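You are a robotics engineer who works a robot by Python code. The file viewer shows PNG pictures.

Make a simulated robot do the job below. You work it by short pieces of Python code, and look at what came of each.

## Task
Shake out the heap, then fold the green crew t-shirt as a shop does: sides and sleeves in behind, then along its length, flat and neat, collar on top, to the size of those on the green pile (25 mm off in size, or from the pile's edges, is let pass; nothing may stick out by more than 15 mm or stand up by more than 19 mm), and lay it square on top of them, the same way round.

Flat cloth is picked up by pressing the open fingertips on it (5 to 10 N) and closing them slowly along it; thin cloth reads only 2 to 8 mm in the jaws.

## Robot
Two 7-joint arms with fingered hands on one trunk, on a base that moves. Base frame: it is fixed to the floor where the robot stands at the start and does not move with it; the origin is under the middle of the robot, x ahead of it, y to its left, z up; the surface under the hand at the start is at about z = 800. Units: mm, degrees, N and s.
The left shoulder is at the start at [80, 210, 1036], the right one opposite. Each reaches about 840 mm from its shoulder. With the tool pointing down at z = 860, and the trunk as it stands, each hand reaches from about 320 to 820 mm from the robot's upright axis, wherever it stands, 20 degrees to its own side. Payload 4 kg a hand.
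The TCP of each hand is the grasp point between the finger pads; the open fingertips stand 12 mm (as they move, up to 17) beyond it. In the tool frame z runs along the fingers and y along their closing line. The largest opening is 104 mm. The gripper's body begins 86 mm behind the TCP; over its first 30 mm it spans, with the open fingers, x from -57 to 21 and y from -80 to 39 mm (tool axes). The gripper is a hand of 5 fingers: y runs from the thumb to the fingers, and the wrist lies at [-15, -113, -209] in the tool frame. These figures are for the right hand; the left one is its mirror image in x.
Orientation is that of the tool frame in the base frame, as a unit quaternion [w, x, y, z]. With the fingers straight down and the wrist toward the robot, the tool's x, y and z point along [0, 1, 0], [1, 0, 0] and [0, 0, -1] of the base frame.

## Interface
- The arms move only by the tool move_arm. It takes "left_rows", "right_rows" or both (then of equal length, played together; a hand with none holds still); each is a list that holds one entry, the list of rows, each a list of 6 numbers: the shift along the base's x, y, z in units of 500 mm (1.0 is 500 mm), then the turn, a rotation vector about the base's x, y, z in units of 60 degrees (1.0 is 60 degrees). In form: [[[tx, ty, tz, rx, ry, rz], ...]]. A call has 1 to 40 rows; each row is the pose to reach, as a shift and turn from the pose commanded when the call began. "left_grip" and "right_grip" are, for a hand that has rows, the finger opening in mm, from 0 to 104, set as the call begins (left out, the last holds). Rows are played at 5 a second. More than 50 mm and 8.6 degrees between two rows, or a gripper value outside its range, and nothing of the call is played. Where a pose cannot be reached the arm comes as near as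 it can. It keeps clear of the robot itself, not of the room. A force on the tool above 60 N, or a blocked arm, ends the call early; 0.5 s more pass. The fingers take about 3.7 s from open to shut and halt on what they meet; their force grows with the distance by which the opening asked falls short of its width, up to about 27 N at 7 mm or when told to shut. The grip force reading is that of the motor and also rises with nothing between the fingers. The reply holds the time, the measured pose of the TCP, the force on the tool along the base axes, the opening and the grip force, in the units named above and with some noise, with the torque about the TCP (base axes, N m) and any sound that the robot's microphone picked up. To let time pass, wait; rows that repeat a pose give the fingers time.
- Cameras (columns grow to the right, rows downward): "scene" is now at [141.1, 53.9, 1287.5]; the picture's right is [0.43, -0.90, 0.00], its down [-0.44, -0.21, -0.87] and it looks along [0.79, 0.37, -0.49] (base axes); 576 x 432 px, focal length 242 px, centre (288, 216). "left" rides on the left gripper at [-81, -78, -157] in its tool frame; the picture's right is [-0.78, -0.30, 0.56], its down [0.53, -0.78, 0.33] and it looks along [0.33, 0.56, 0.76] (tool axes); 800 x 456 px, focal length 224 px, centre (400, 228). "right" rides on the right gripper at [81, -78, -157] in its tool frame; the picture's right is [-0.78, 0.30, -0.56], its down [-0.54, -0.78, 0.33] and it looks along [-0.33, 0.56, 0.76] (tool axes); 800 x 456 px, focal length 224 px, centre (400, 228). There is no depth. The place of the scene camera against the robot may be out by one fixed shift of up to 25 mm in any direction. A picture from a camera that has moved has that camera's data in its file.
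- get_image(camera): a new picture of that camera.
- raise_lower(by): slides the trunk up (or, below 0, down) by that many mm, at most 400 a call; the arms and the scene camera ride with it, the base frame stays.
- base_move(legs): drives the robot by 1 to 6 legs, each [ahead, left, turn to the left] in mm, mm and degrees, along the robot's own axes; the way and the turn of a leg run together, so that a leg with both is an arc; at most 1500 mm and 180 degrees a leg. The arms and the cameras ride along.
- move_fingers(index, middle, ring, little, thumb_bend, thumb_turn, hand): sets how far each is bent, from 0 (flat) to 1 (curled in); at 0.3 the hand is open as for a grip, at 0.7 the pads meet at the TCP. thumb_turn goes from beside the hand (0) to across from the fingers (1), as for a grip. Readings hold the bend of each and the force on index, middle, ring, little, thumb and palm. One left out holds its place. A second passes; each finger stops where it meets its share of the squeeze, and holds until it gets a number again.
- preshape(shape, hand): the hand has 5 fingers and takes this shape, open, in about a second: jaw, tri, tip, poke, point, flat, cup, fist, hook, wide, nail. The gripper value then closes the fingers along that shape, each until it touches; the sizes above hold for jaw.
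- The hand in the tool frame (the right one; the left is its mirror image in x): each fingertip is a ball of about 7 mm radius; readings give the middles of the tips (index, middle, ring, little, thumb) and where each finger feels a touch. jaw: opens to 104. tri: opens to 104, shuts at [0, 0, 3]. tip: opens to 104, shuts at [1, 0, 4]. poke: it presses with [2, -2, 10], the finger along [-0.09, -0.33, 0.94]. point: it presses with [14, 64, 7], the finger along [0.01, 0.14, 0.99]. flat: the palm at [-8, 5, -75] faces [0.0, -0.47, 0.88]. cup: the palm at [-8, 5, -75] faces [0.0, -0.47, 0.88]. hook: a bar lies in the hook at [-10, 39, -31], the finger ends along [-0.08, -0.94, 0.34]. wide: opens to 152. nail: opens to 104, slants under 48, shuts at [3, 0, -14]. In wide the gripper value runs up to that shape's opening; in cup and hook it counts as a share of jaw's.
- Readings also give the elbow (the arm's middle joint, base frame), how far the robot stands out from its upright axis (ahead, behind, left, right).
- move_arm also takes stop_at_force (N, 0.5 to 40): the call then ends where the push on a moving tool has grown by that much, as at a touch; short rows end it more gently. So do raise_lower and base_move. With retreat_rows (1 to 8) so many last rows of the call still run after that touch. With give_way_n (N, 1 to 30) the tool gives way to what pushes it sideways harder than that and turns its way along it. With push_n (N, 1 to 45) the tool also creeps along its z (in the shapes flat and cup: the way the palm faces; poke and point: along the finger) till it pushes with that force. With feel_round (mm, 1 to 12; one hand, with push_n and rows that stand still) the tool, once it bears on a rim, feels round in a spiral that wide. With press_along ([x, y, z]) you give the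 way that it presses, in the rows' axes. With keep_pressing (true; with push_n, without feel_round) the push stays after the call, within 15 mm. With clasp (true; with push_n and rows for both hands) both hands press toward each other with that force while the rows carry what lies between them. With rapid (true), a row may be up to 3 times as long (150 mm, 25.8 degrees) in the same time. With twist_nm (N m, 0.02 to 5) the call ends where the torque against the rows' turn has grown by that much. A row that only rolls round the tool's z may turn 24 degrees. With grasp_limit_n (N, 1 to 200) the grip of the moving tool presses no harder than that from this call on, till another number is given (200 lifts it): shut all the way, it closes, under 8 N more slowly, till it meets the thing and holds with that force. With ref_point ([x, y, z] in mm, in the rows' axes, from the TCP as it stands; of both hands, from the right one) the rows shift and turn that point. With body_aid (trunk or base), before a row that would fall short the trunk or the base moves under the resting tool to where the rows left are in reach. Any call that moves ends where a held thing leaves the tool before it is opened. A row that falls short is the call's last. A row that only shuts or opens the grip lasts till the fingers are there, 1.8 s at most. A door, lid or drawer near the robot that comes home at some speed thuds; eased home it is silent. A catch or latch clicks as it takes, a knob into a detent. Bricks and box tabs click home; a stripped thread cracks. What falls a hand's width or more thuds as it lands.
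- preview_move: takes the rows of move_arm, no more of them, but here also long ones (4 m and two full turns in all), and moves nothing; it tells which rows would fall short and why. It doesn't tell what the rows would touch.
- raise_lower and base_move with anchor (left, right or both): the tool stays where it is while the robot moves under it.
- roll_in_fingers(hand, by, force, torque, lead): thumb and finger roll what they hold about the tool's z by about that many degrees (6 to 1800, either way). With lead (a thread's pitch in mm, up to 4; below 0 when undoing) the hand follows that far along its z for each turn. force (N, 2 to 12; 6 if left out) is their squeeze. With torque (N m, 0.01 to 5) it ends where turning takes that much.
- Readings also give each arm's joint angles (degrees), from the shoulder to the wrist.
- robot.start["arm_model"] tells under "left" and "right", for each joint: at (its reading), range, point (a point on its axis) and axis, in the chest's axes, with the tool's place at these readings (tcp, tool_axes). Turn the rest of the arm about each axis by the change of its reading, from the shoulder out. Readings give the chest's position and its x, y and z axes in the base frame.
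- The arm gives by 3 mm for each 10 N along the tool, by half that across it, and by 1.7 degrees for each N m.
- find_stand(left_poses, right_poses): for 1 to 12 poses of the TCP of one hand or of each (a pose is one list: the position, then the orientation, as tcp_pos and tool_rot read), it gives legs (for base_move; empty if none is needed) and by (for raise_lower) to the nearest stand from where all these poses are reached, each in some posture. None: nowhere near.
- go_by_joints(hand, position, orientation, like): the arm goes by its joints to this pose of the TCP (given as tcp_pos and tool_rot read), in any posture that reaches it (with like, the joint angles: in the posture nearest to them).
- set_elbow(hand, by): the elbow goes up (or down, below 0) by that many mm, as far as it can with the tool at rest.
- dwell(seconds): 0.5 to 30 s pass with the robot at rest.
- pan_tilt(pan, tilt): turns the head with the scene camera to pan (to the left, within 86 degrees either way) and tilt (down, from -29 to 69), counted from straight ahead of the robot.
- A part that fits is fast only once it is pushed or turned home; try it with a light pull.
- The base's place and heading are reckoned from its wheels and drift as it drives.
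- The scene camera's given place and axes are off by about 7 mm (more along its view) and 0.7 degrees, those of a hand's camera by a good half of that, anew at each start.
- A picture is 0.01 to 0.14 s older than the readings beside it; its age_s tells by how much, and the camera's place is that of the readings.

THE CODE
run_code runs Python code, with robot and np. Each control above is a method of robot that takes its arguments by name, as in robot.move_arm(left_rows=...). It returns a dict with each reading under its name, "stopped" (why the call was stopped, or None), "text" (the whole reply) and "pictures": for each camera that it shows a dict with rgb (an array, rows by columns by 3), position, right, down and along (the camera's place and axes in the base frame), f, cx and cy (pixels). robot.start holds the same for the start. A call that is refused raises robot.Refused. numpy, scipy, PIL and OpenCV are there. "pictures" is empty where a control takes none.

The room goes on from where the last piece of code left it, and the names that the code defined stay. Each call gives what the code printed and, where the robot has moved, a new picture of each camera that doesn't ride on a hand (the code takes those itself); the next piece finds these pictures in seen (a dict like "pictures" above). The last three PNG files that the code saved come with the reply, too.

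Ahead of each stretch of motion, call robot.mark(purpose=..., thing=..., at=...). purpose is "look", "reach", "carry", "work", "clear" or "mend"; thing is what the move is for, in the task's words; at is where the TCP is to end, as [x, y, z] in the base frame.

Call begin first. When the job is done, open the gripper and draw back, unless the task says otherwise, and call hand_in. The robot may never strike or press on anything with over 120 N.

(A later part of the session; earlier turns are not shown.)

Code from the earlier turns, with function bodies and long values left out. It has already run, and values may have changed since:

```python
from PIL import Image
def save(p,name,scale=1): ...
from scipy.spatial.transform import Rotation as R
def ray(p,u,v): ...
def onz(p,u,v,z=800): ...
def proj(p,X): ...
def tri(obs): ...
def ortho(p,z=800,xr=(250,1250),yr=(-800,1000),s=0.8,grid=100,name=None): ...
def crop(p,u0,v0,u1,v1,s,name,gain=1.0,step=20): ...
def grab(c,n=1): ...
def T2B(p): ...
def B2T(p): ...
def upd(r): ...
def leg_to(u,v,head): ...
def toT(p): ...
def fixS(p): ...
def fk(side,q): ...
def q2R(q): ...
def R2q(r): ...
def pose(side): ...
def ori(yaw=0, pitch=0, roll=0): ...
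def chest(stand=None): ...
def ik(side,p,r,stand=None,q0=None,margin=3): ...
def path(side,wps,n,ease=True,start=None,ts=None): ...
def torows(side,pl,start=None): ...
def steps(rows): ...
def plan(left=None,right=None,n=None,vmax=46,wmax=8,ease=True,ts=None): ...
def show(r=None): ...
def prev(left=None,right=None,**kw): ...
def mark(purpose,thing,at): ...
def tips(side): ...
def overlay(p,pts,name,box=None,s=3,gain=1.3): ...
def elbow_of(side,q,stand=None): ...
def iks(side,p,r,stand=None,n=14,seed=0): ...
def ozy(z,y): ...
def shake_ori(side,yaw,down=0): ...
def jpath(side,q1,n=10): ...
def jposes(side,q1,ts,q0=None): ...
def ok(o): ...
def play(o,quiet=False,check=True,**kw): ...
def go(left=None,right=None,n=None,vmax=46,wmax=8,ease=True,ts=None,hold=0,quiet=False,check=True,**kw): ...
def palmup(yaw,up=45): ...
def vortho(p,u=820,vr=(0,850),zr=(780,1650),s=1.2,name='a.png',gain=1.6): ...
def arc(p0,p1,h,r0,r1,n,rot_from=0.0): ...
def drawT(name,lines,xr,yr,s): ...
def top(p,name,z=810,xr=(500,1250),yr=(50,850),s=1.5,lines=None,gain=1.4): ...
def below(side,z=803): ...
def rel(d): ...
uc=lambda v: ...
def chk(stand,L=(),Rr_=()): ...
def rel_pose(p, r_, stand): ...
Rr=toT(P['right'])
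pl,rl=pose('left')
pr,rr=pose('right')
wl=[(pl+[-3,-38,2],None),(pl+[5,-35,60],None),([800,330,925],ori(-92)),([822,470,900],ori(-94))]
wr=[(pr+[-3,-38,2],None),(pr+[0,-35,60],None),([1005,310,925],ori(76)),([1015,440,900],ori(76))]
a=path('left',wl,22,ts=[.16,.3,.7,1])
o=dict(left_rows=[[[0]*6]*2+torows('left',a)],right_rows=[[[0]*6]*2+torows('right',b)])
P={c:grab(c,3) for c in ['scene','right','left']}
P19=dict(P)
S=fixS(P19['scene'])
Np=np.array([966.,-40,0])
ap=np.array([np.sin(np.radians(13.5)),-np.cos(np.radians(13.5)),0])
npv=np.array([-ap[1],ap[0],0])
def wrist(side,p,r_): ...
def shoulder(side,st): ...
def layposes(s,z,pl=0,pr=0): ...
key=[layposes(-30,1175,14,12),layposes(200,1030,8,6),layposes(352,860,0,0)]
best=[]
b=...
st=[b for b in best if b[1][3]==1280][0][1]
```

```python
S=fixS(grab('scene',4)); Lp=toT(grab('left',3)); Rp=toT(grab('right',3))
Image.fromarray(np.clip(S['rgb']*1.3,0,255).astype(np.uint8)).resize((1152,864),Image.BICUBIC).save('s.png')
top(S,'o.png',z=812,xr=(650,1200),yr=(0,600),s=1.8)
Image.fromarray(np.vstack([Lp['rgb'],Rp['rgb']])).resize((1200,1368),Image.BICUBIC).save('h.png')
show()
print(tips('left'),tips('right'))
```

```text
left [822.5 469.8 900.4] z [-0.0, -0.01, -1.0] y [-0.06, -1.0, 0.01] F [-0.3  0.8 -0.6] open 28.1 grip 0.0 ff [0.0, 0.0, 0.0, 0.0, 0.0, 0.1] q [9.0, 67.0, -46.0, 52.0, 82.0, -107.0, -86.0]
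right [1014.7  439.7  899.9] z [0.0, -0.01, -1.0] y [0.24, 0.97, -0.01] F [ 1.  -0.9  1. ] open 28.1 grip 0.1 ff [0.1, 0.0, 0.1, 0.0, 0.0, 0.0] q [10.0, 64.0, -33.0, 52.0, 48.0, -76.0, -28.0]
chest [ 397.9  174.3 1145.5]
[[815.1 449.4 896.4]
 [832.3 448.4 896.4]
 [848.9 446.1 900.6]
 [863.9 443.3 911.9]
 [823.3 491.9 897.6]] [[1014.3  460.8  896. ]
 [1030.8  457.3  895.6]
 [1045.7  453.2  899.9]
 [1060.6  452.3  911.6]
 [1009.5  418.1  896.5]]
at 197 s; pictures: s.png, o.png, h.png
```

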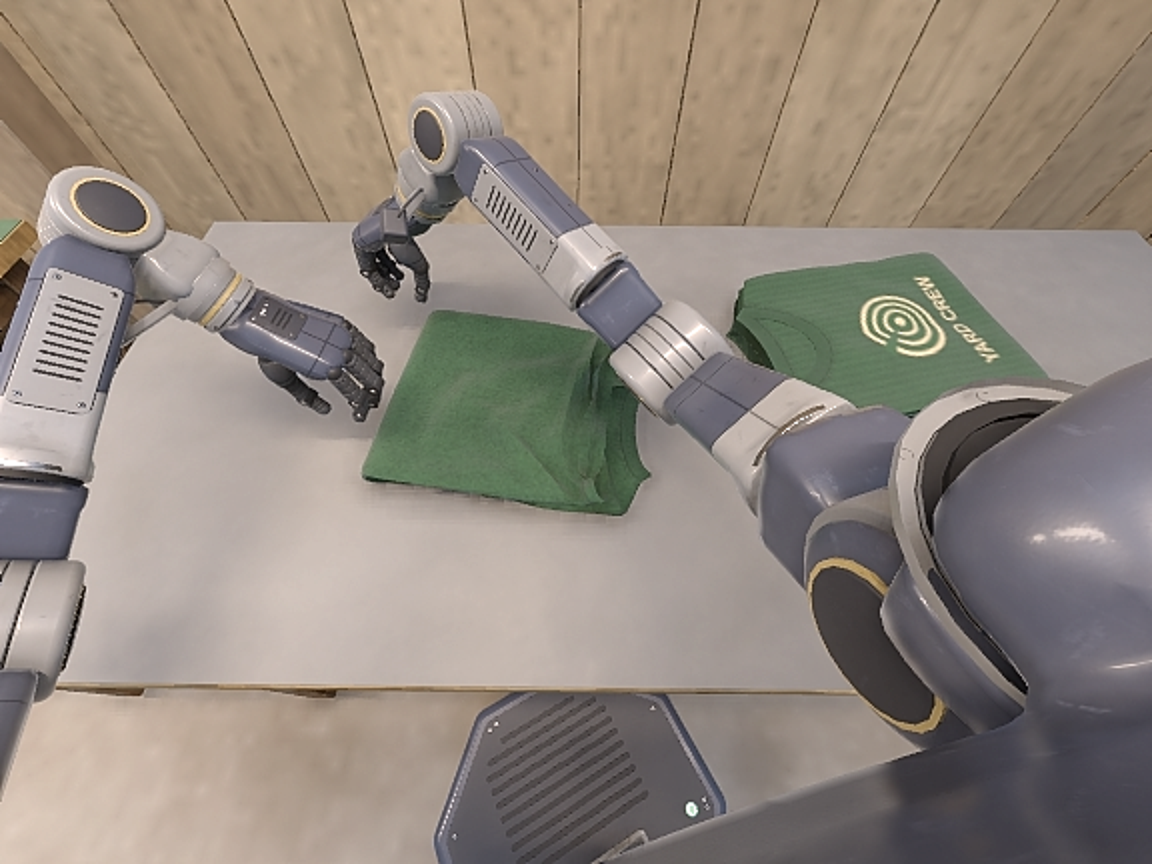

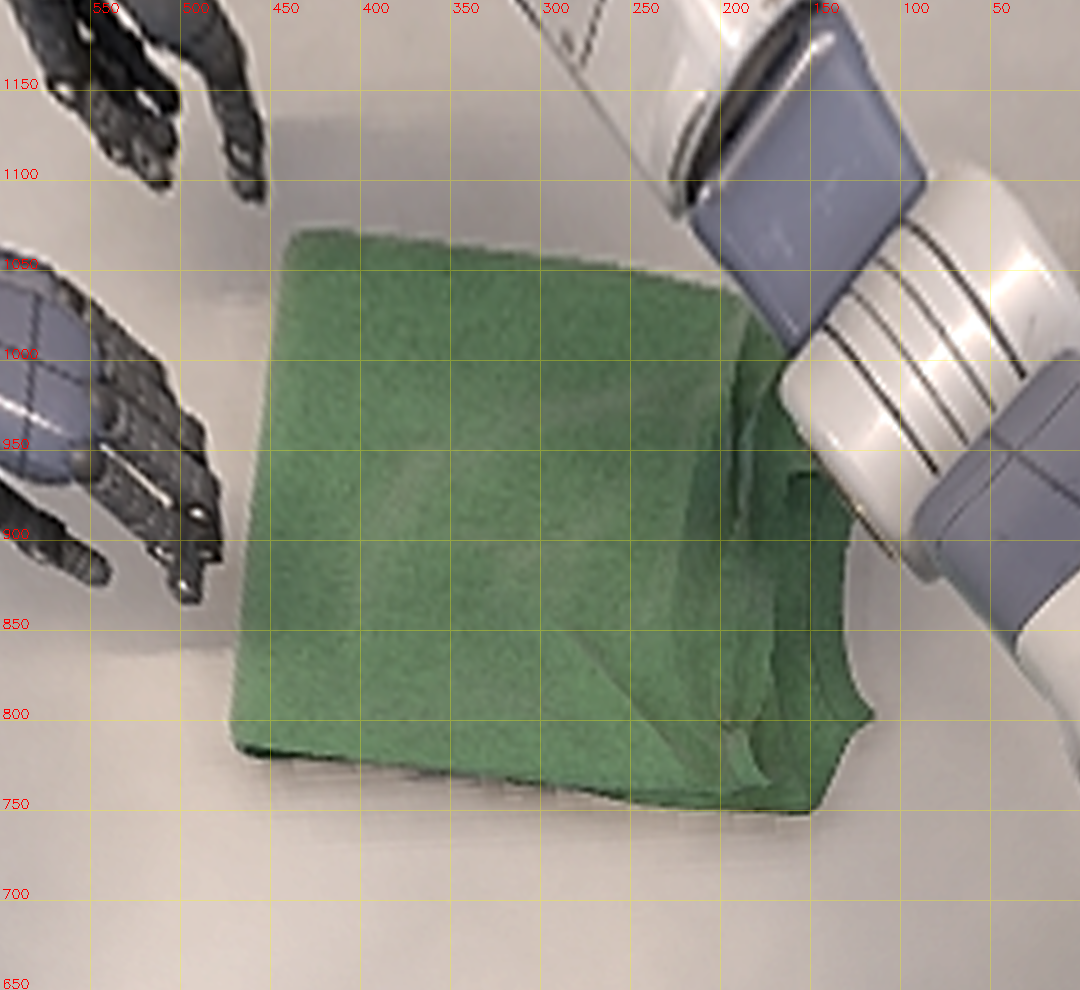

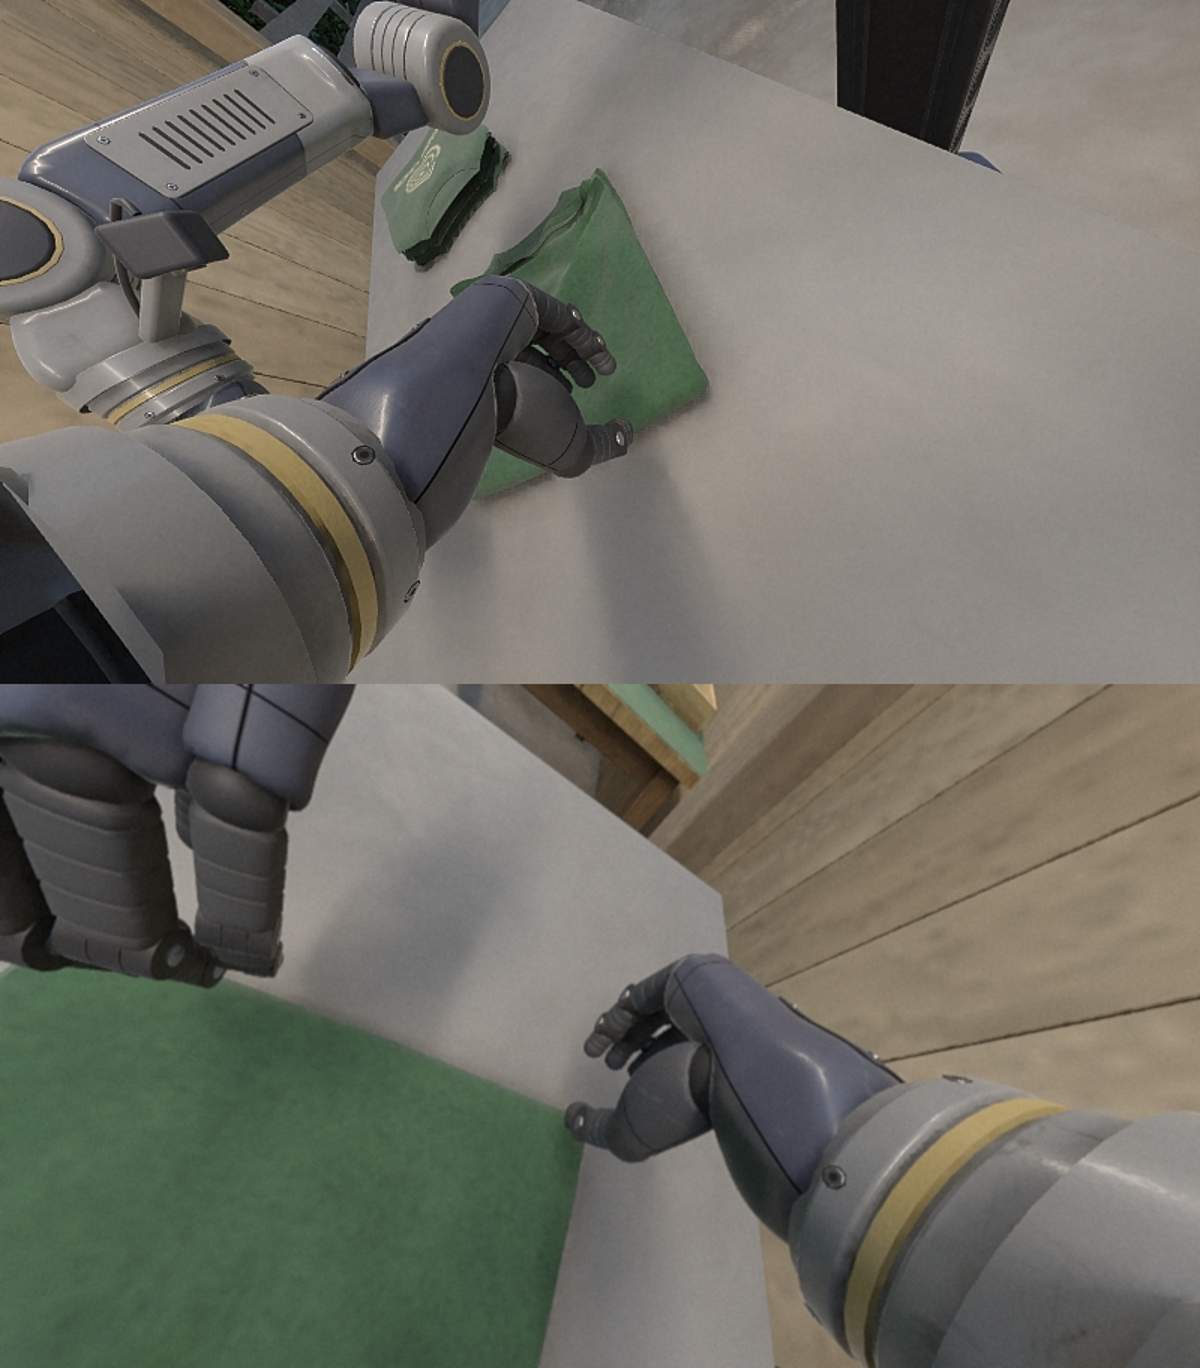

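```python
top(Lp,'ol.png',z=808,xr=(740,1100),yr=(380,520),s=3.5,gain=1.6)
top(Rp,'or.png',z=808,xr=(740,1100),yr=(380,520),s=3.5,gain=1.6)
top(S,'os.png',z=808,xr=(740,1100),yr=(380,520),s=3.5,gain=1.3)
ims=[np.array(Image.open(n)) for n in('ol.png','or.png','os.png')]
Image.fromarray(np.hstack(ims)).save('o.png')
print(S['position'],Lp['position'],Rp['position'])
import os
for n in('ol.png','or.png','os.png'): os.remove(n)
```

```text
[ 529.7  196.4 1348.7] [ 747.1  553.1 1056.6] [ 916.7  384.3 1057.9]
at 197 s; pictures: o.png
```

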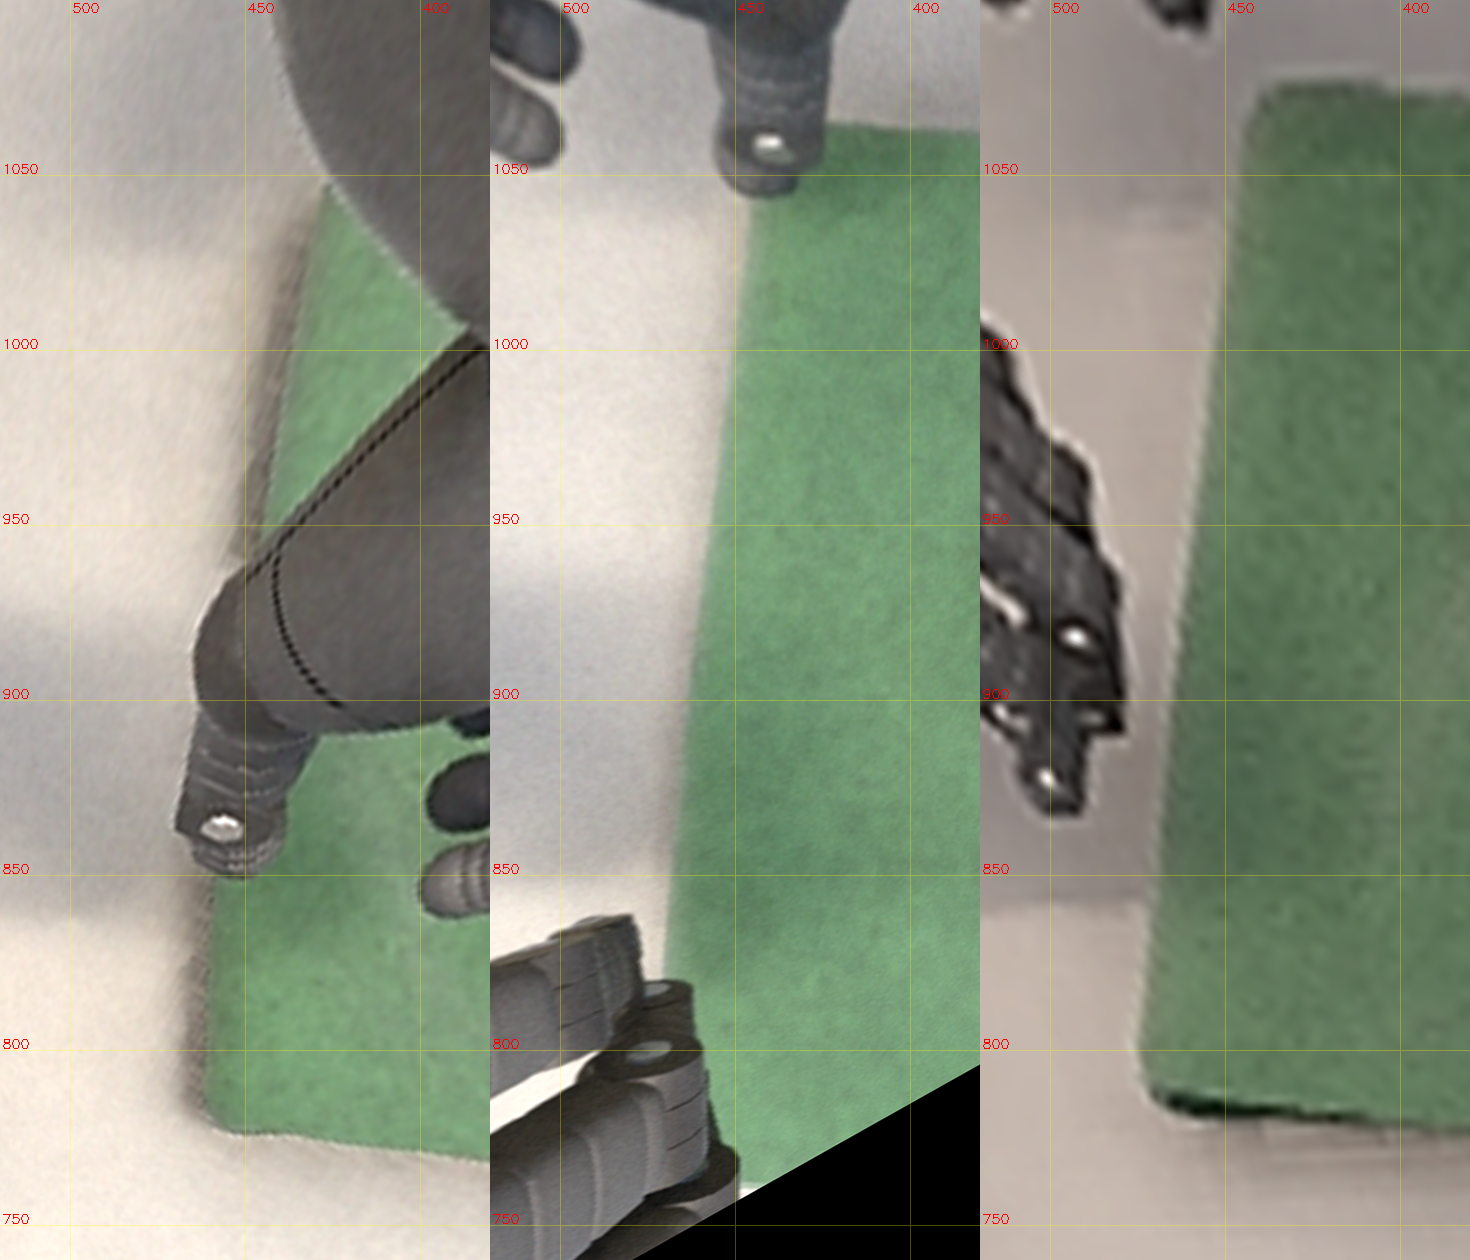

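```python
PL=np.array([831,449,824.]);PR=np.array([1008,431,824.])
mark('reach','green crew t-shirt (fold end)',PL)
r=go(left=[(PL,ori(-97,5))],right=[(PR,ori(80,-5))],vmax=25,hold=1,left_grip=36,right_grip=36)
print(tips('left'),tips('right'))
Lp=toT(grab('left',2)); Rp=toT(grab('right',2))
a=crop(Lp,300,150,560,380,2.6,None,1.5);b=crop(Rp,240,150,500,380,2.6,None,1.5)
Image.fromarray(np.hstack([a,b])).save('h.png')
```

```text
t 199.1 stopped None
left [830.8 448.6 823.2] z [-0.01, -0.08, -1.0] y [-0.13, -0.99, 0.08] F [2.2 1.2 0.4] open 34.9 grip 0.0 ff [0.1, 0.0, 0.0, 0.0, 0.0, 0.0] q [5.0, 63.0, -48.0, 41.0, 83.0, -101.0, -98.0]
right [1007.9  431.   823.7] z [-0.02, -0.08, -1.0] y [0.18, 0.98, -0.08] F [ 1.2 -0.6  1.8] open 35.4 grip 0.1 ff [0.0, 0.0, 0.1, 0.0, 0.1, 0.1] q [9.0, 59.0, -34.0, 46.0, 47.0, -72.0, -35.0]
chest [ 397.7  174.3 1145.8]
["left joints allow a turn about the tool's z of: [40.0, -180.0]", "right joints allow a turn about the tool's z of: [120.0, -30.0]"]
[[822.  424.7 821.6]
 [838.  422.2 820.1]
 [855.7 420.  825.2]
 [869.8 417.3 837. ]
 [834.1 474.  818. ]] [[1006.6  456.7  818. ]
 [1023.7  453.2  817.7]
 [1038.5  450.2  821.8]
 [1054.3  450.5  833.1]
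 [1002.8  405.2  823. ]]
at 200 s; pictures: scene, h.png
```

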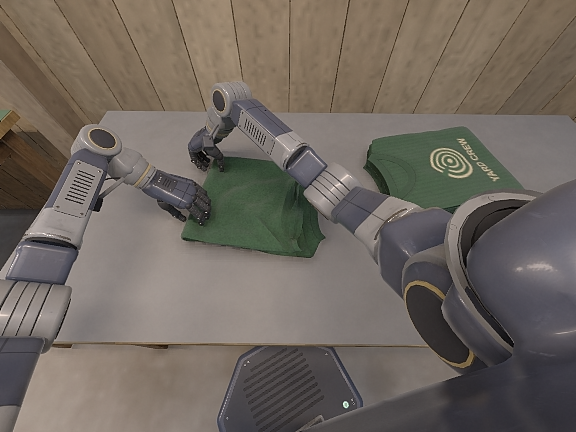

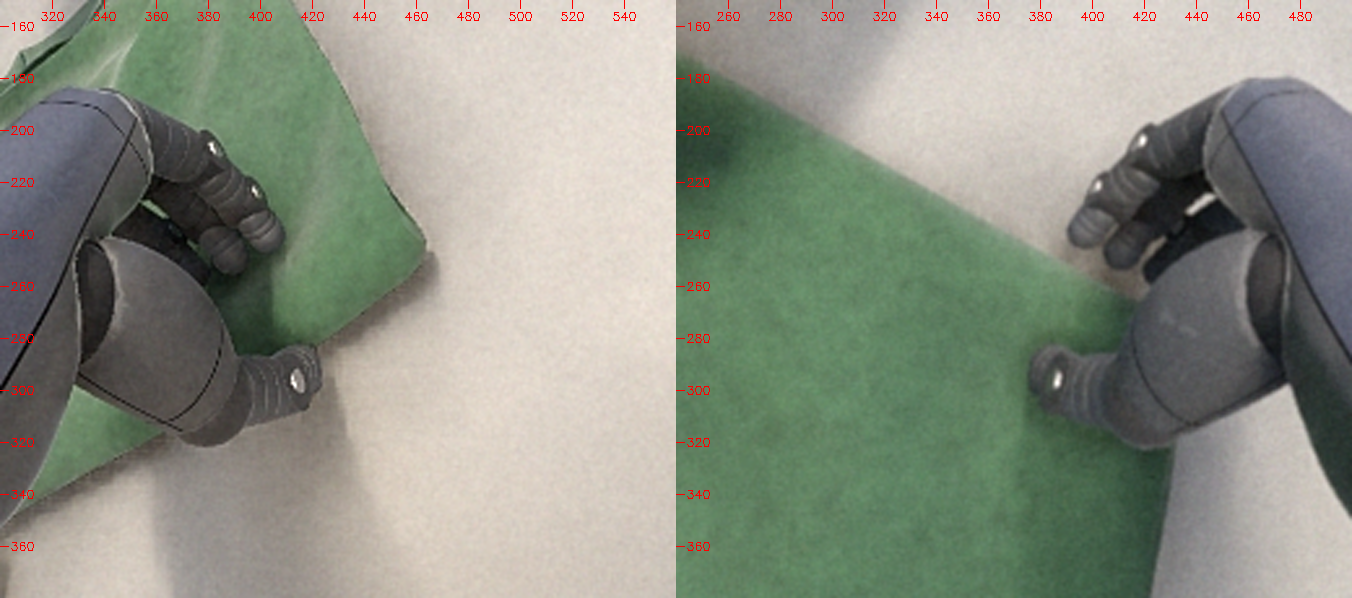

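```python
mark('reach','green crew t-shirt (fold end)',[831,440,814])
r=play(dict(left_rows=[[rel([0,0,-3])]+[rel([0,0,-5])]*5],right_rows=[[rel([0,0,-3])]+[rel([0,0,-5])]*5]),check=False,push_n=6)
print(tips('left'),tips('right'))
Lp=toT(grab('left',1)); Rp=toT(grab('right',1))
a=crop(Lp,300,150,560,380,2.6,None,1.5);b=crop(Rp,240,150,500,380,2.6,None,1.5)
Image.fromarray(np.hstack([a,b])).save('h.png')
```

```text
t 202.1 stopped None
left [830.7 448.4 816.8] z [-0.01, -0.09, -1.0] y [-0.13, -0.99, 0.09] F [0.3 0.1 5.1] open 36.7 grip 0.1 ff [0.0, 0.0, 0.0, 0.0, 0.0, 0.0] q [5.0, 62.0, -48.0, 40.0, 83.0, -100.0, -100.0]
right [1008.2  430.4  817.9] z [-0.02, -0.08, -1.0] y [0.18, 0.98, -0.08] F [-0.3  0.7  5.6] open 35.5 grip 0.0 ff [0.0, 0.0, 0.1, 0.0, 0.0, 0.1] q [8.0, 59.0, -34.0, 45.0, 48.0, -71.0, -36.0]
chest [ 396.7  173.9 1145.8]
["left joints allow a turn about the tool's z of: [40.0, -190.0]", "right joints allow a turn about the tool's z of: [120.0, -30.0]"]
[[821.1 425.1 815. ]
 [837.9 422.  814. ]
 [855.5 419.9 819.1]
 [869.7 417.3 831. ]
 [834.  473.8 811.3]] [[1006.6  456.1  812.2]
 [1023.8  452.7  811.9]
 [1038.7  449.9  815.9]
 [1054.5  450.3  827.3]
 [1003.3  404.5  817.2]]
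at 203 s; pictures: scene, h.png
```

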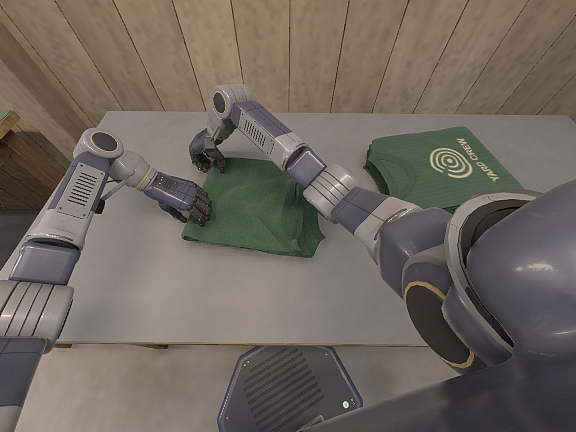

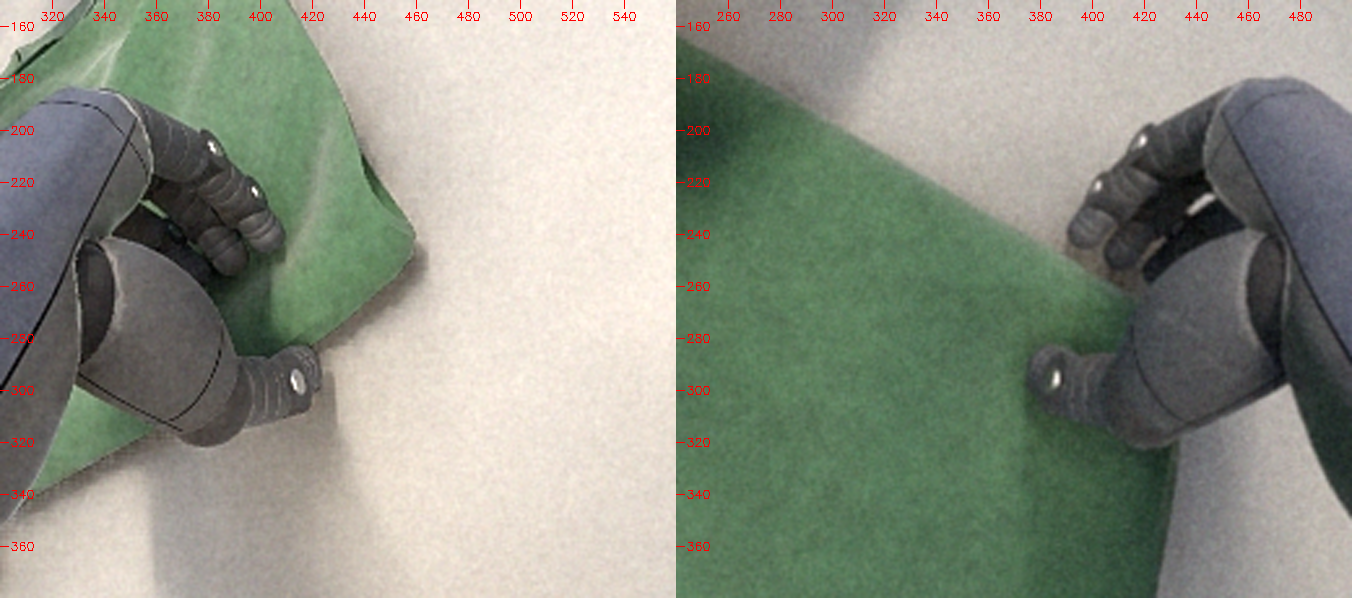

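```python
d=np.array([-0.129,-0.992,0])
rows=[rel(d*9*min(1,(i+1)/5)) for i in range(9)]
r=play(dict(left_rows=[rows],right_rows=[rows]),check=False,push_n=6,left_grip=0,right_grip=0)
print(tips('left'),tips('right'))
Lp=toT(grab('left',2)); Rp=toT(grab('right',2))
a=crop(Lp,300,150,560,380,2.6,None,1.5);b=crop(Rp,240,150,500,380,2.6,None,1.5)
Image.fromarray(np.hstack([a,b])).save('h.png')
```

```text
t 204.9 stopped None
left [830.6 440.  818.3] z [-0.01, -0.08, -1.0] y [-0.13, -0.99, 0.08] F [2.6 1.6 6.1] open 3.7 grip 26.9 ff [0.0, 0.0, 0.0, 0.1, 0.1, 0.0] q [4.0, 62.0, -48.0, 42.0, 82.0, -100.0, -98.0]
right [1006.4  421.9  818.4] z [-0.01, -0.08, -1.0] y [0.18, 0.98, -0.08] F [-0.1  1.4  5.4] open 0.0 grip 26.7 ff [0.1, 0.0, 0.0, 0.0, 0.1, 0.1] q [10.0, 58.0, -34.0, 48.0, 47.0, -72.0, -36.0]
chest [ 396.8  173.8 1145.8]
["left joints allow a turn about the tool's z of: [50.0, -180.0]", "right joints allow a turn about the tool's z of: [120.0, -30.0]"]
[[821.6 431.4 814.7]
 [840.  429.6 815.8]
 [857.1 431.2 817.5]
 [872.9 429.5 831.5]
 [832.  448.4 815.9]] [[1001.4  426.2  813.8]
 [1020.1  422.   814.1]
 [1034.4  418.3  817.5]
 [1049.7  417.3  830. ]
 [1004.2  407.9  816.6]]
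at 205 s; pictures: scene, h.png
```

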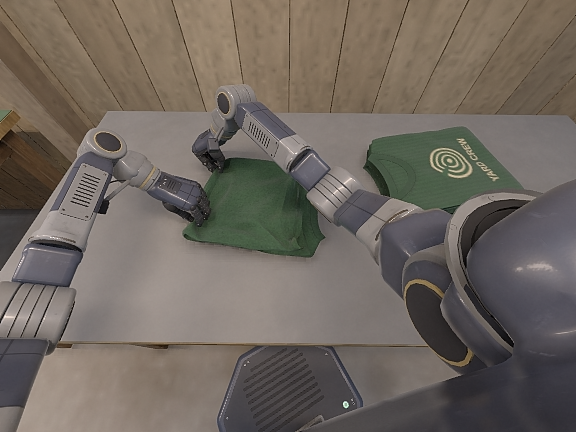

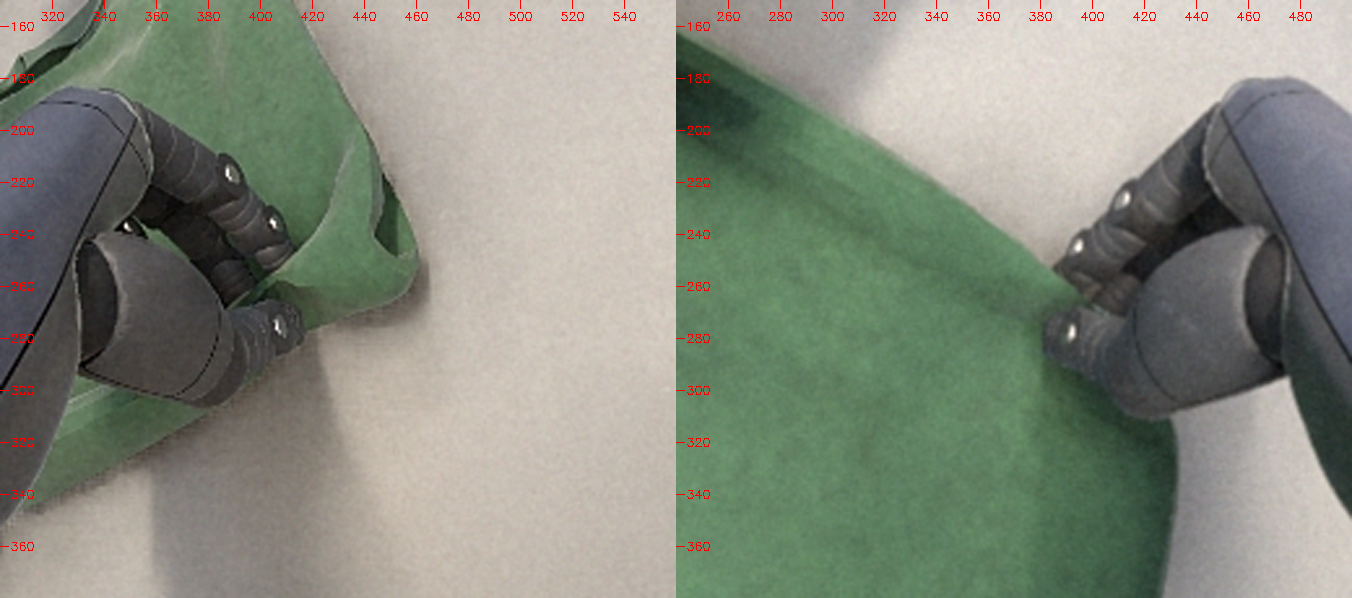

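```python
r=upd(robot.get_image(camera='scene')); show()
Np=np.array([970,-28,0.]);print(Np,ap,npv)
keys=[(-70,1180,14,12),(40,1110,10,10),(190,1010,6,6),(320,890,0,4),(350,860,0,4)]
for st in[(475,-310,25,1260),(475,-290,22,1260),(475,-270,20,1240)]:
    print(st)
    P=[layposes(*k) for k in keys]
    chk(st,[p[0] for p in P],[p[1] for p in P])
    for s_,p in zip(('left','right'),P[0]):
        q,rr=rel_pose(p[0],p[1],st);print('   now',s_,q,np.round(rr.as_matrix()[:,1],2))
```

```text
left [830.6 440.  818.3] z [-0.01, -0.08, -1.0] y [-0.13, -0.99, 0.08] F [2.6 1.6 6.1] open 3.7 grip 26.9 ff [0.0, 0.0, 0.0, 0.1, 0.1, 0.0] q [4.0, 62.0, -48.0, 42.0, 82.0, -100.0, -98.0]
right [1006.4  421.9  818.4] z [-0.01, -0.08, -1.0] y [0.18, 0.98, -0.08] F [-0.1  1.4  5.4] open 0.0 grip 26.7 ff [0.1, 0.0, 0.0, 0.0, 0.1, 0.1] q [10.0, 58.0, -34.0, 48.0, 47.0, -72.0, -36.0]
chest [ 396.8  173.8 1145.8]
[970. -28.   0.] [ 0.2 -1.   0. ] [1.  0.2 0. ]
(475, -310, 25, 1260)
   left [ 867.1   19.3 1180. ] err 0.0 [28.0, 73.0, -34.0, 67.0, 100.0, -112.0, -58.0] elbow [ 619.6  143.8 1157.2]
   left [ 892.8  -87.7 1110. ] err 0.0 [20.0, 64.0, -42.0, 78.0, 90.0, -100.0, -51.0] elbow [ 636.5  105.4 1114.4]
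   left [ 927.8 -233.5 1010. ] err 0.0 [2.0, 57.0, -51.0, 74.0, 76.0, -81.0, -46.0] elbow [ 669.9   36.8 1086.3]
   left [ 958.2 -359.9  890. ] err 0.0 [-23.0, 58.0, -55.0, 47.0, 71.0, -62.0, -48.0] elbow [ 706.5  -63.7 1090.9]
   left [ 965.2 -389.1  860. ] err 0.0 [-31.0, 59.0, -54.0, 35.0, 73.0, -57.0, -53.0] elbow [ 710.7  -98.3 1095.6]
   right [1040.2   60.8 1180. ] err 0.0 [-13.0, 87.0, -15.0, 26.0, 51.0, -77.0, -44.0] elbow [ 874.8 -288.3 1227.8]
   right [1065.9  -46.1 1110. ] err 0.0 [-1.0, 70.0, -14.0, 49.0, 52.0, -87.0, -46.0] elbow [ 887.  -354.5 1138.6]
   right [1100.9 -192.  1010. ] err 0.0 [15.0, 56.0, -14.0, 57.0, 52.0, -93.0, -61.0] elbow [ 871.6 -432.4 1075.4]
   right [1131.2 -318.4  890. ] err 0.0 [28.0, 50.0, -13.0, 44.0, 51.0, -90.0, -84.0] elbow [ 854.9 -483.5 1053. ]
   right [1138.2 -347.6  860. ] err 0.0 [30.0, 51.0, -13.0, 36.0, 51.0, -87.0, -91.0] elbow [ 857.6 -492.7 1056.8]
   now left [ 754.1  538.4 1180. ] [ 0.3 -0.9  0.2]
   now right [ 922.5  596.2 1180. ] [-0.1  1.   0.2]
(475, -290, 22, 1260)
   left [ 867.1   19.3 1180. ] err 0.0 [31.0, 70.0, -32.0, 74.0, 99.0, -112.0, -53.0] elbow [ 630.9  157.9 1143.3]
   left [ 892.8  -87.7 1110. ] err 0.0 [21.0, 61.0, -41.0, 83.0, 88.0, -100.0, -47.0] elbow [ 648.1  117.5 1103.6]
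   left [ 927.8 -233.5 1010. ] err 0.0 [3.0, 55.0, -51.0, 77.0, 73.0, -81.0, -43.0] elbow [ 680.6   47.9 1078.8]
   left [ 958.2 -359.9  890. ] err 0.0 [-22.0, 57.0, -55.0, 48.0, 68.0, -62.0, -45.0] elbow [ 715.8  -52.3 1086.6]
   left [ 965.2 -389.1  860. ] err 0.0 [-30.0, 58.0, -53.0, 36.0, 71.0, -56.0, -50.0] elbow [ 719.4  -86.5 1091.9]
   right [1040.2   60.8 1180. ] err 0.0 [-15.0, 87.0, -15.0, 27.0, 51.0, -78.0, -44.0] elbow [ 871.1 -283.4 1225.9]
   right [1065.9  -46.1 1110. ] err 0.0 [-2.0, 70.0, -14.0, 49.0, 52.0, -87.0, -47.0] elbow [ 882.  -349.3 1139.8]
   right [1100.9 -192.  1010. ] err 0.0 [14.0, 57.0, -14.0, 56.0, 53.0, -93.0, -62.0] elbow [ 867.  -426.2 1079.5]
   right [1131.2 -318.4  890. ] err 0.0 [26.0, 52.0, -14.0, 41.0, 52.0, -89.0, -86.0] elbow [ 853.1 -476.5 1060.9]
   right [1138.2 -347.6  860. ] err 0.0 [28.0, 54.0, -14.0, 32.0, 52.0, -87.0, -94.0] elbow [ 857.3 -485.3 1066.8]
   now left [ 737.4  536.9 1180. ] [ 0.4 -0.9  0.2]
   now right [ 902.6  603.3 1180. ] [-0.2  1.   0.2]
(475, -270, 20, 1240)
   left [ 867.1   19.3 1180. ] err 0.0 [31.0, 71.0, -30.0, 77.0, 100.0, -112.0, -47.0] elbow [ 646.2  174.9 1128.1]
   left [ 892.8  -87.7 1110. ] err 0.0 [21.0, 63.0, -40.0, 86.0, 89.0, -100.0, -42.0] elbow [ 665.3  133.8 1090.4]
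   left [ 927.8 -233.5 1010. ] err 0.0 [3.0, 57.0, -51.0, 80.0, 73.0, -81.0, -38.0] elbow [ 697.9   62.  1066.5]
   left [ 958.2 -359.9  890. ] err 0.0 [-22.0, 58.0, -55.0, 50.0, 67.0, -63.0, -40.0] elbow [ 728.5  -39.4 1073.3]
   left [ 965.2 -389.1  860. ] err 0.0 [-29.0, 59.0, -54.0, 39.0, 69.0, -57.0, -45.0] elbow [ 730.5  -72.5 1077.8]
   right [1040.2   60.8 1180. ] err 0.0 [-15.0, 89.0, -15.0, 27.0, 52.0, -81.0, -44.0] elbow [ 870.7 -274.8 1215.2]
   right [1065.9  -46.1 1110. ] err 0.0 [-2.0, 72.0, -14.0, 49.0, 53.0, -90.0, -47.0] elbow [ 882.8 -339.9 1130. ]
   right [1100.9 -192.  1010. ] err 0.0 [13.0, 59.0, -14.0, 55.0, 54.0, -96.0, -62.0] elbow [ 868.9 -417.2 1069.3]
   right [1131.2 -318.4  890. ] err 0.0 [25.0, 54.0, -14.0, 41.0, 52.0, -92.0, -86.0] elbow [ 853.8 -468.7 1049.4]
   right [1138.2 -347.6  860. ] err 0.0 [28.0, 56.0, -14.0, 32.0, 52.0, -89.0, -93.0] elbow [ 857.1 -477.9 1055. ]
   now left [ 728.2  528.9 1180. ] [ 0.4 -0.9  0.2]
   now right [ 890.9  601.  1180. ] [-0.2  1.   0.2]
at 205 s; pictures: none, as the robot has not moved
```

```python
mark('carry','green crew t-shirt',[831,440,933])
r=upd(robot.raise_lower(by=115));show(r)
S=fixS(grab('scene',2));Lp=toT(grab('left',2)); Rp=toT(grab('right',2))
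Image.fromarray(np.clip(S['rgb']*1.3,0,255).astype(np.uint8)[60:320,100:420]).resize((1280,1040),Image.BICUBIC).save('s.png')
Image.fromarray(np.clip(np.vstack([Lp['rgb'],Rp['rgb']])*1.4,0,255).astype(np.uint8)).resize((1200,1368),Image.BICUBIC).save('h.png')
```

```text
t 206.9 stopped None
left [829.7 440.  928.7] z [-0.01, -0.08, -1.0] y [-0.13, -0.99, 0.08] F [ 1.4 -0.3 -1.3] open 2.6 grip 26.8 ff [0.0, 0.0, 0.1, 0.0, 0.0, 0.0] q [5.0, 61.0, -48.0, 42.0, 82.0, -100.0, -98.0]
right [1007.8  422.1  929.2] z [-0.02, -0.08, -1.0] y [0.18, 0.98, -0.08] F [-0.  -1.6  0.8] open 0.0 grip 26.7 ff [0.0, 0.0, 0.0, 0.1, 0.0, 0.1] q [10.0, 58.0, -34.0, 47.0, 47.0, -72.0, -36.0]
chest [ 398.5  174.6 1260.8]
at 208 s; pictures: scene, s.png, h.png
```

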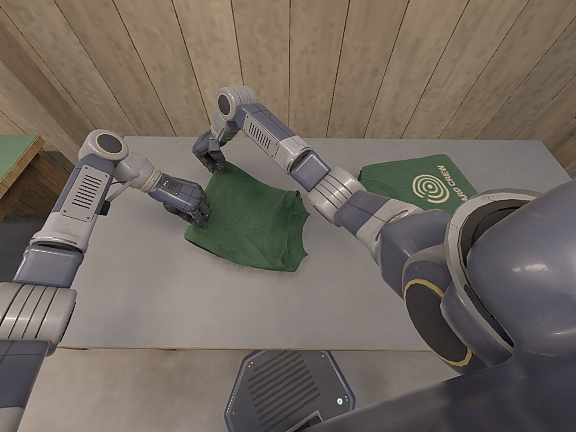

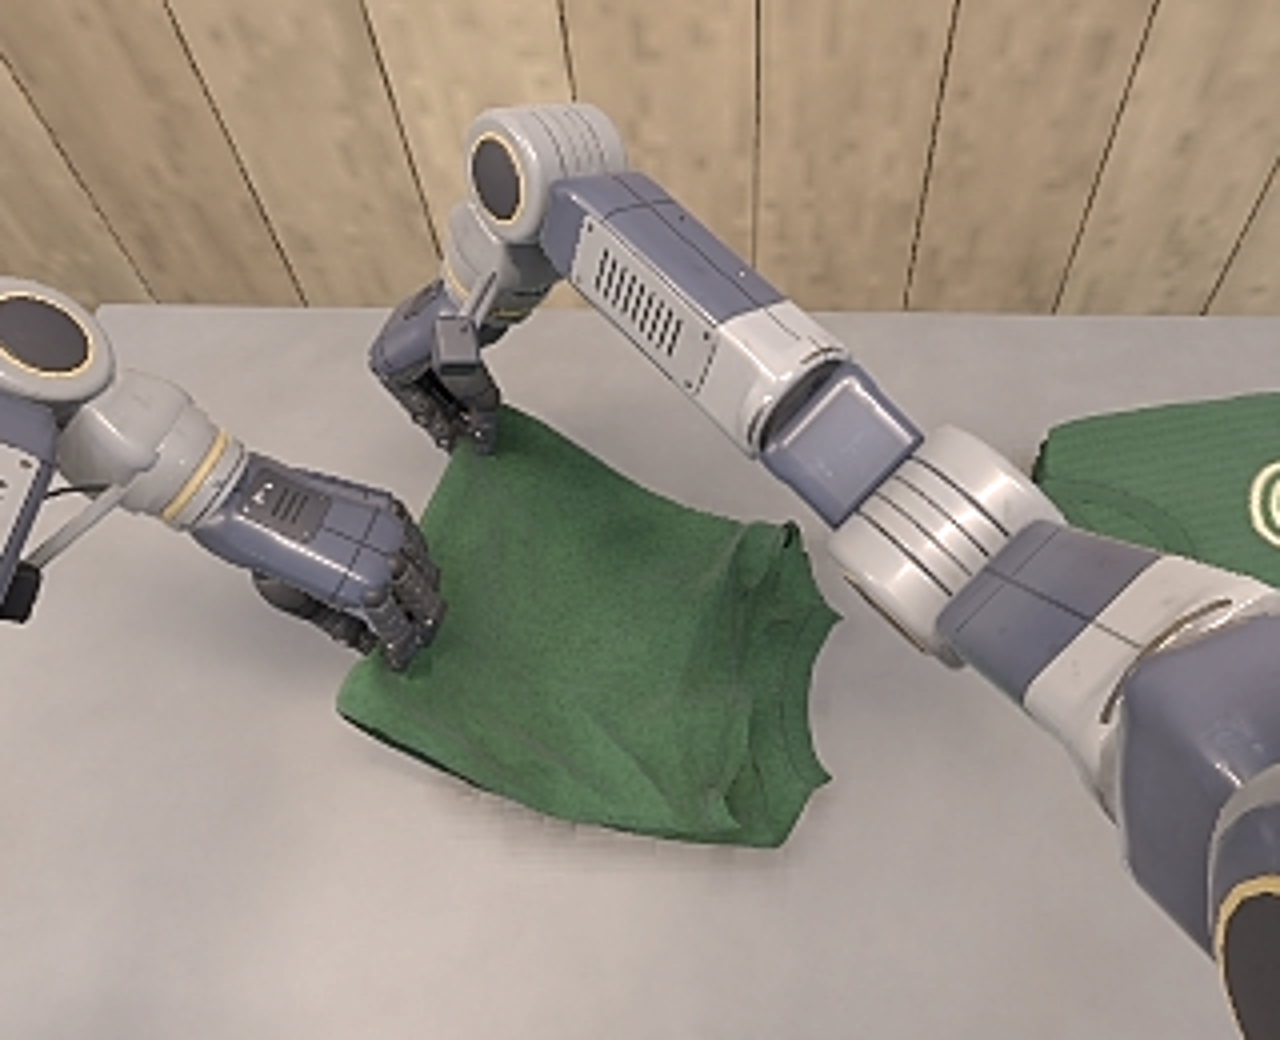

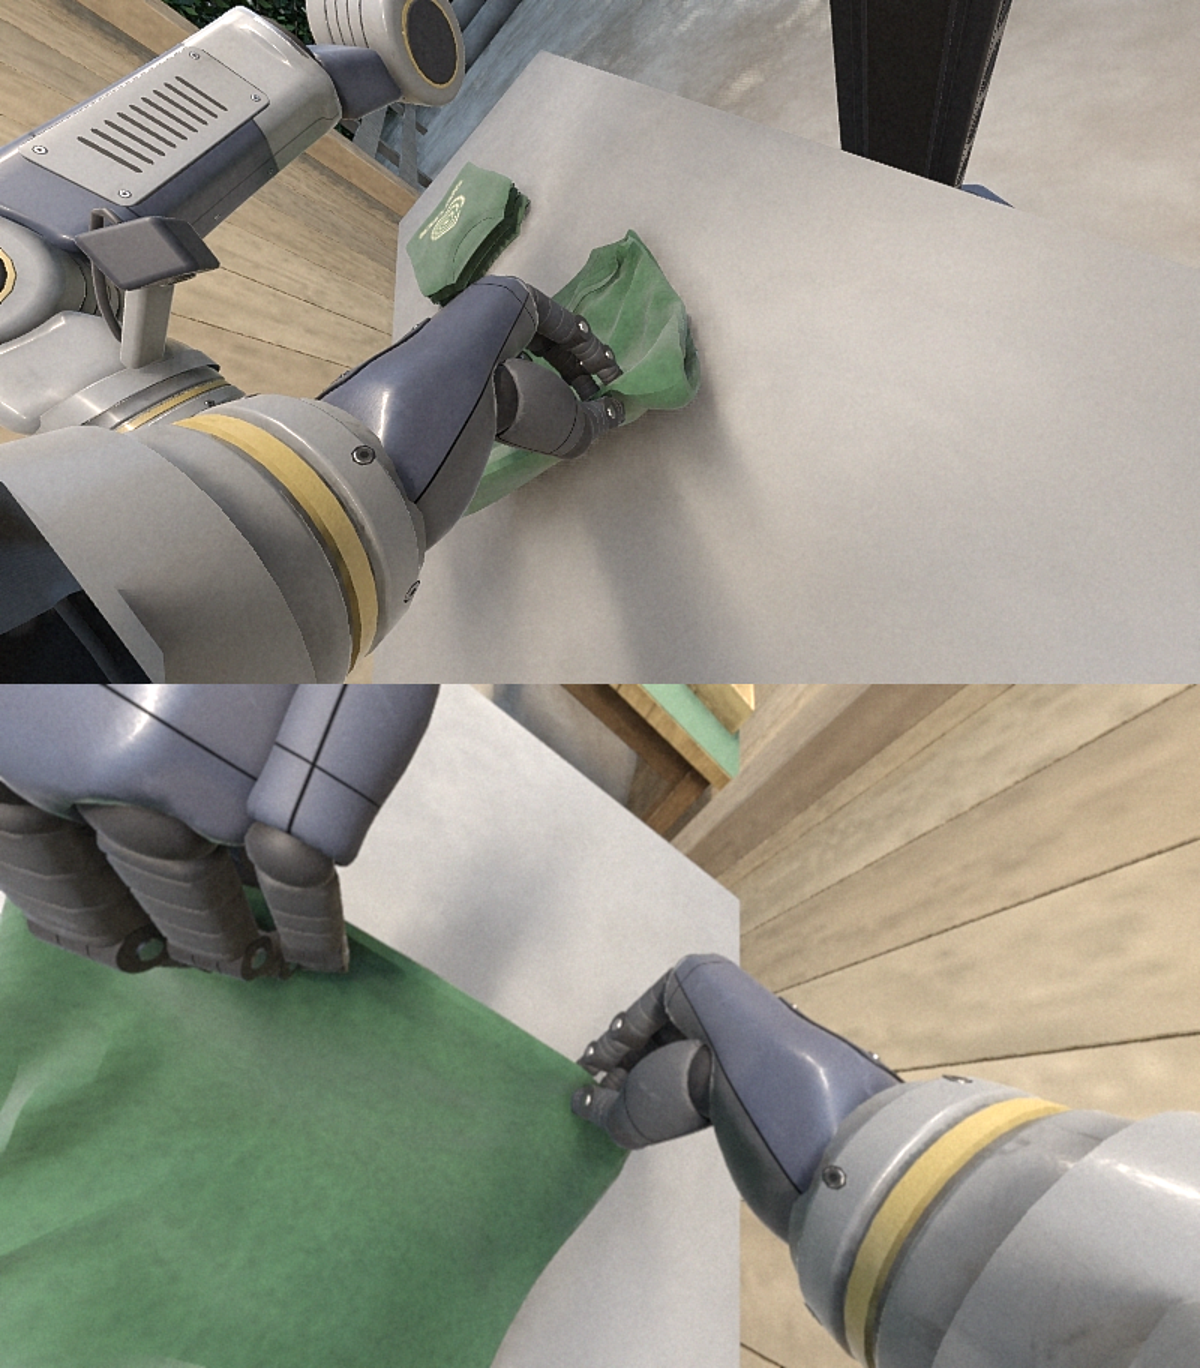

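```python
STAND=(475,-310,25,1260)
P0=layposes(-70,1180,14,12)
(ql,rl),(qr,rr)=[rel_pose(p[0],p[1],STAND) for p in P0]
pl,ol=pose('left');pr,orr=pose('right')
from scipy.spatial.transform import Slerp
def rigid(pl,pr,ql,qr,ol,orr,rl,rr,ts,fz=None):
    c0,c1=(pl+pr)/2,(ql+qr)/2;d0,d1=pr-pl,qr-ql
    a0,a1=np.arctan2(d0[1],d0[0]),np.arctan2(d1[1],d1[0]);w0,w1=np.hypot(*d0[:2]),np.hypot(*d1[:2])
    L=[];Rr=[]
    sl=Slerp([0,1],R.concatenate([ol,rl]));sr=Slerp([0,1],R.concatenate([orr,rr]))
    for t in ts:
        c=c0+(c1-c0)*t
        if fz: c[2]=c0[2]+(c1[2]-c0[2])*fz(t)
        a=a0+(a1-a0)*t;w=w0+(w1-w0)*t;h=np.array([np.cos(a)*w,np.sin(a)*w,d0[2]+(d1[2]-d0[2])*t])/2
        L.append((c-h,sl(t)));Rr.append((c+h,sr(t)))
    return L,Rr
L,Rr=rigid(pl,pr,ql,qr,ol,orr,rl,rr,np.linspace(0,1,7)[1:])
o=plan(L,Rr,vmax=30)
print(len(o['left_rows'][0]),ok(o))
for a,b in zip(L,Rr): print(a[0],b[0])
chk(None,L,Rr)
print(leg_to(*STAND[:3]))
```

```text
13 (True, 'every row is in reach')
[816.2 456.4 970.6] [995.  451.3 971. ]
[ 803.2  472.9 1012.5] [ 981.7  480.6 1012.8]
[ 790.7  489.3 1054.3] [ 968.   509.8 1054.6]
[ 778.6  505.9 1096.2] [ 953.8  538.9 1096.4]
[ 767.   522.5 1138.1] [ 939.2  568.  1138.2]
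[ 755.8  539.2 1180. ] [ 924.2  596.9 1180. ]
   left [816.2 456.4 970.6] err 0.0 [7.0, 58.0, -36.0, 51.0, 76.0, -107.0, -91.0] elbow [ 548.8  553.3 1090.3]
   left [ 803.2  472.9 1012.5] err 0.0 [11.0, 59.0, -34.0, 57.0, 78.0, -110.0, -84.0] elbow [ 538.3  566.2 1091.7]
   left [ 790.7  489.3 1054.3] err 0.0 [15.0, 61.0, -33.0, 62.0, 82.0, -112.0, -77.0] elbow [ 529.   582.9 1100.3]
   left [ 778.6  505.9 1096.2] err 0.0 [20.0, 64.0, -34.0, 66.0, 89.0, -112.0, -70.0] elbow [ 517.4  604.9 1116.8]
   left [ 767.   522.5 1138.1] err 0.0 [25.0, 68.0, -34.0, 67.0, 95.0, -112.0, -63.0] elbow [ 507.1  623.6 1135.8]
   left [ 755.8  539.2 1180. ] err 0.0 [28.0, 73.0, -33.0, 67.0, 100.0, -112.0, -58.0] elbow [ 497.5  639.7 1157.3]
   right [995.  451.3 971. ] err 0.0 [5.0, 60.0, -27.0, 47.0, 45.0, -76.0, -37.0] elbow [ 802.8  132.8 1095.5]
   right [ 981.7  480.6 1012.8] err 0.0 [2.0, 64.0, -26.0, 47.0, 47.0, -77.0, -37.0] elbow [ 807.2  149.5 1113.8]
   right [ 968.   509.8 1054.6] err 0.0 [-1.0, 69.0, -24.0, 45.0, 49.0, -78.0, -37.0] elbow [ 809.8  168.  1135.9]
   right [ 953.8  538.9 1096.4] err 0.0 [-5.0, 74.0, -23.0, 41.0, 51.0, -78.0, -38.0] elbow [ 809.8  187.7 1161.9]
   right [ 939.2  568.  1138.2] err 0.0 [-8.0, 81.0, -22.0, 35.0, 54.0, -77.0, -40.0] elbow [ 806.3  208.  1192.7]
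   right [ 924.2  596.9 1180. ] err 0.0 [-12.0, 88.0, -20.0, 26.0, 55.0, -76.0, -43.0] elbow [ 797.8  228.2 1230.3]
[-152.10115618847198, -461.5231324345794, -5.2999999999999945]
at 208 s; pictures: scene
```

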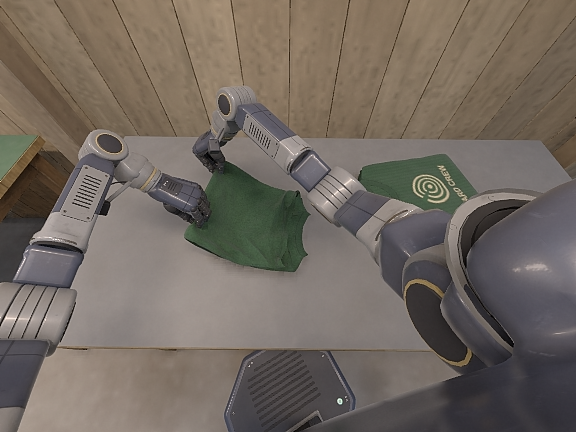

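```python
mark('carry','green crew t-shirt',ql)
r=go(L,Rr,n=18,hold=1)
S=fixS(grab('scene',2));Lp=toT(grab('left',2)); Rp=toT(grab('right',2))
Image.fromarray(np.clip(S['rgb']*1.3,0,255).astype(np.uint8)[40:320,0:340]).resize((1360,1120),Image.BICUBIC).save('s.png')
Image.fromarray(np.clip(np.vstack([Lp['rgb'],Rp['rgb']])*1.4,0,255).astype(np.uint8)).resize((1200,1368),Image.BICUBIC).save('h.png')
```

```text
t 212.5 stopped None
left [ 755.3  539.1 1181. ] z [0.08, -0.23, -0.97] y [0.33, -0.91, 0.24] F [ 1.4  0.6 -1.7] open 2.4 grip 26.8 ff [0.1, 0.1, 0.0, 0.0, 0.1, 0.0] q [34.0, 77.0, -46.0, 68.0, 110.0, -105.0, -58.0]
right [ 923.6  596.7 1180.8] z [-0.02, 0.21, -0.98] y [-0.12, 0.97, 0.21] F [ 0.1  0.7 -1.3] open 0.0 grip 26.8 ff [0.0, 0.1, 0.1, 0.0, 0.1, 0.1] q [-10.0, 87.0, -25.0, 29.0, 60.0, -76.0, -41.0]
chest [ 397.9  175.6 1262. ]
["left joints allow a turn about the tool's z of: [40.0, -170.0]", "right joints allow a turn about the tool's z of: [110.0, -10.0]"]
at 214 s; pictures: scene, s.png, h.png
```

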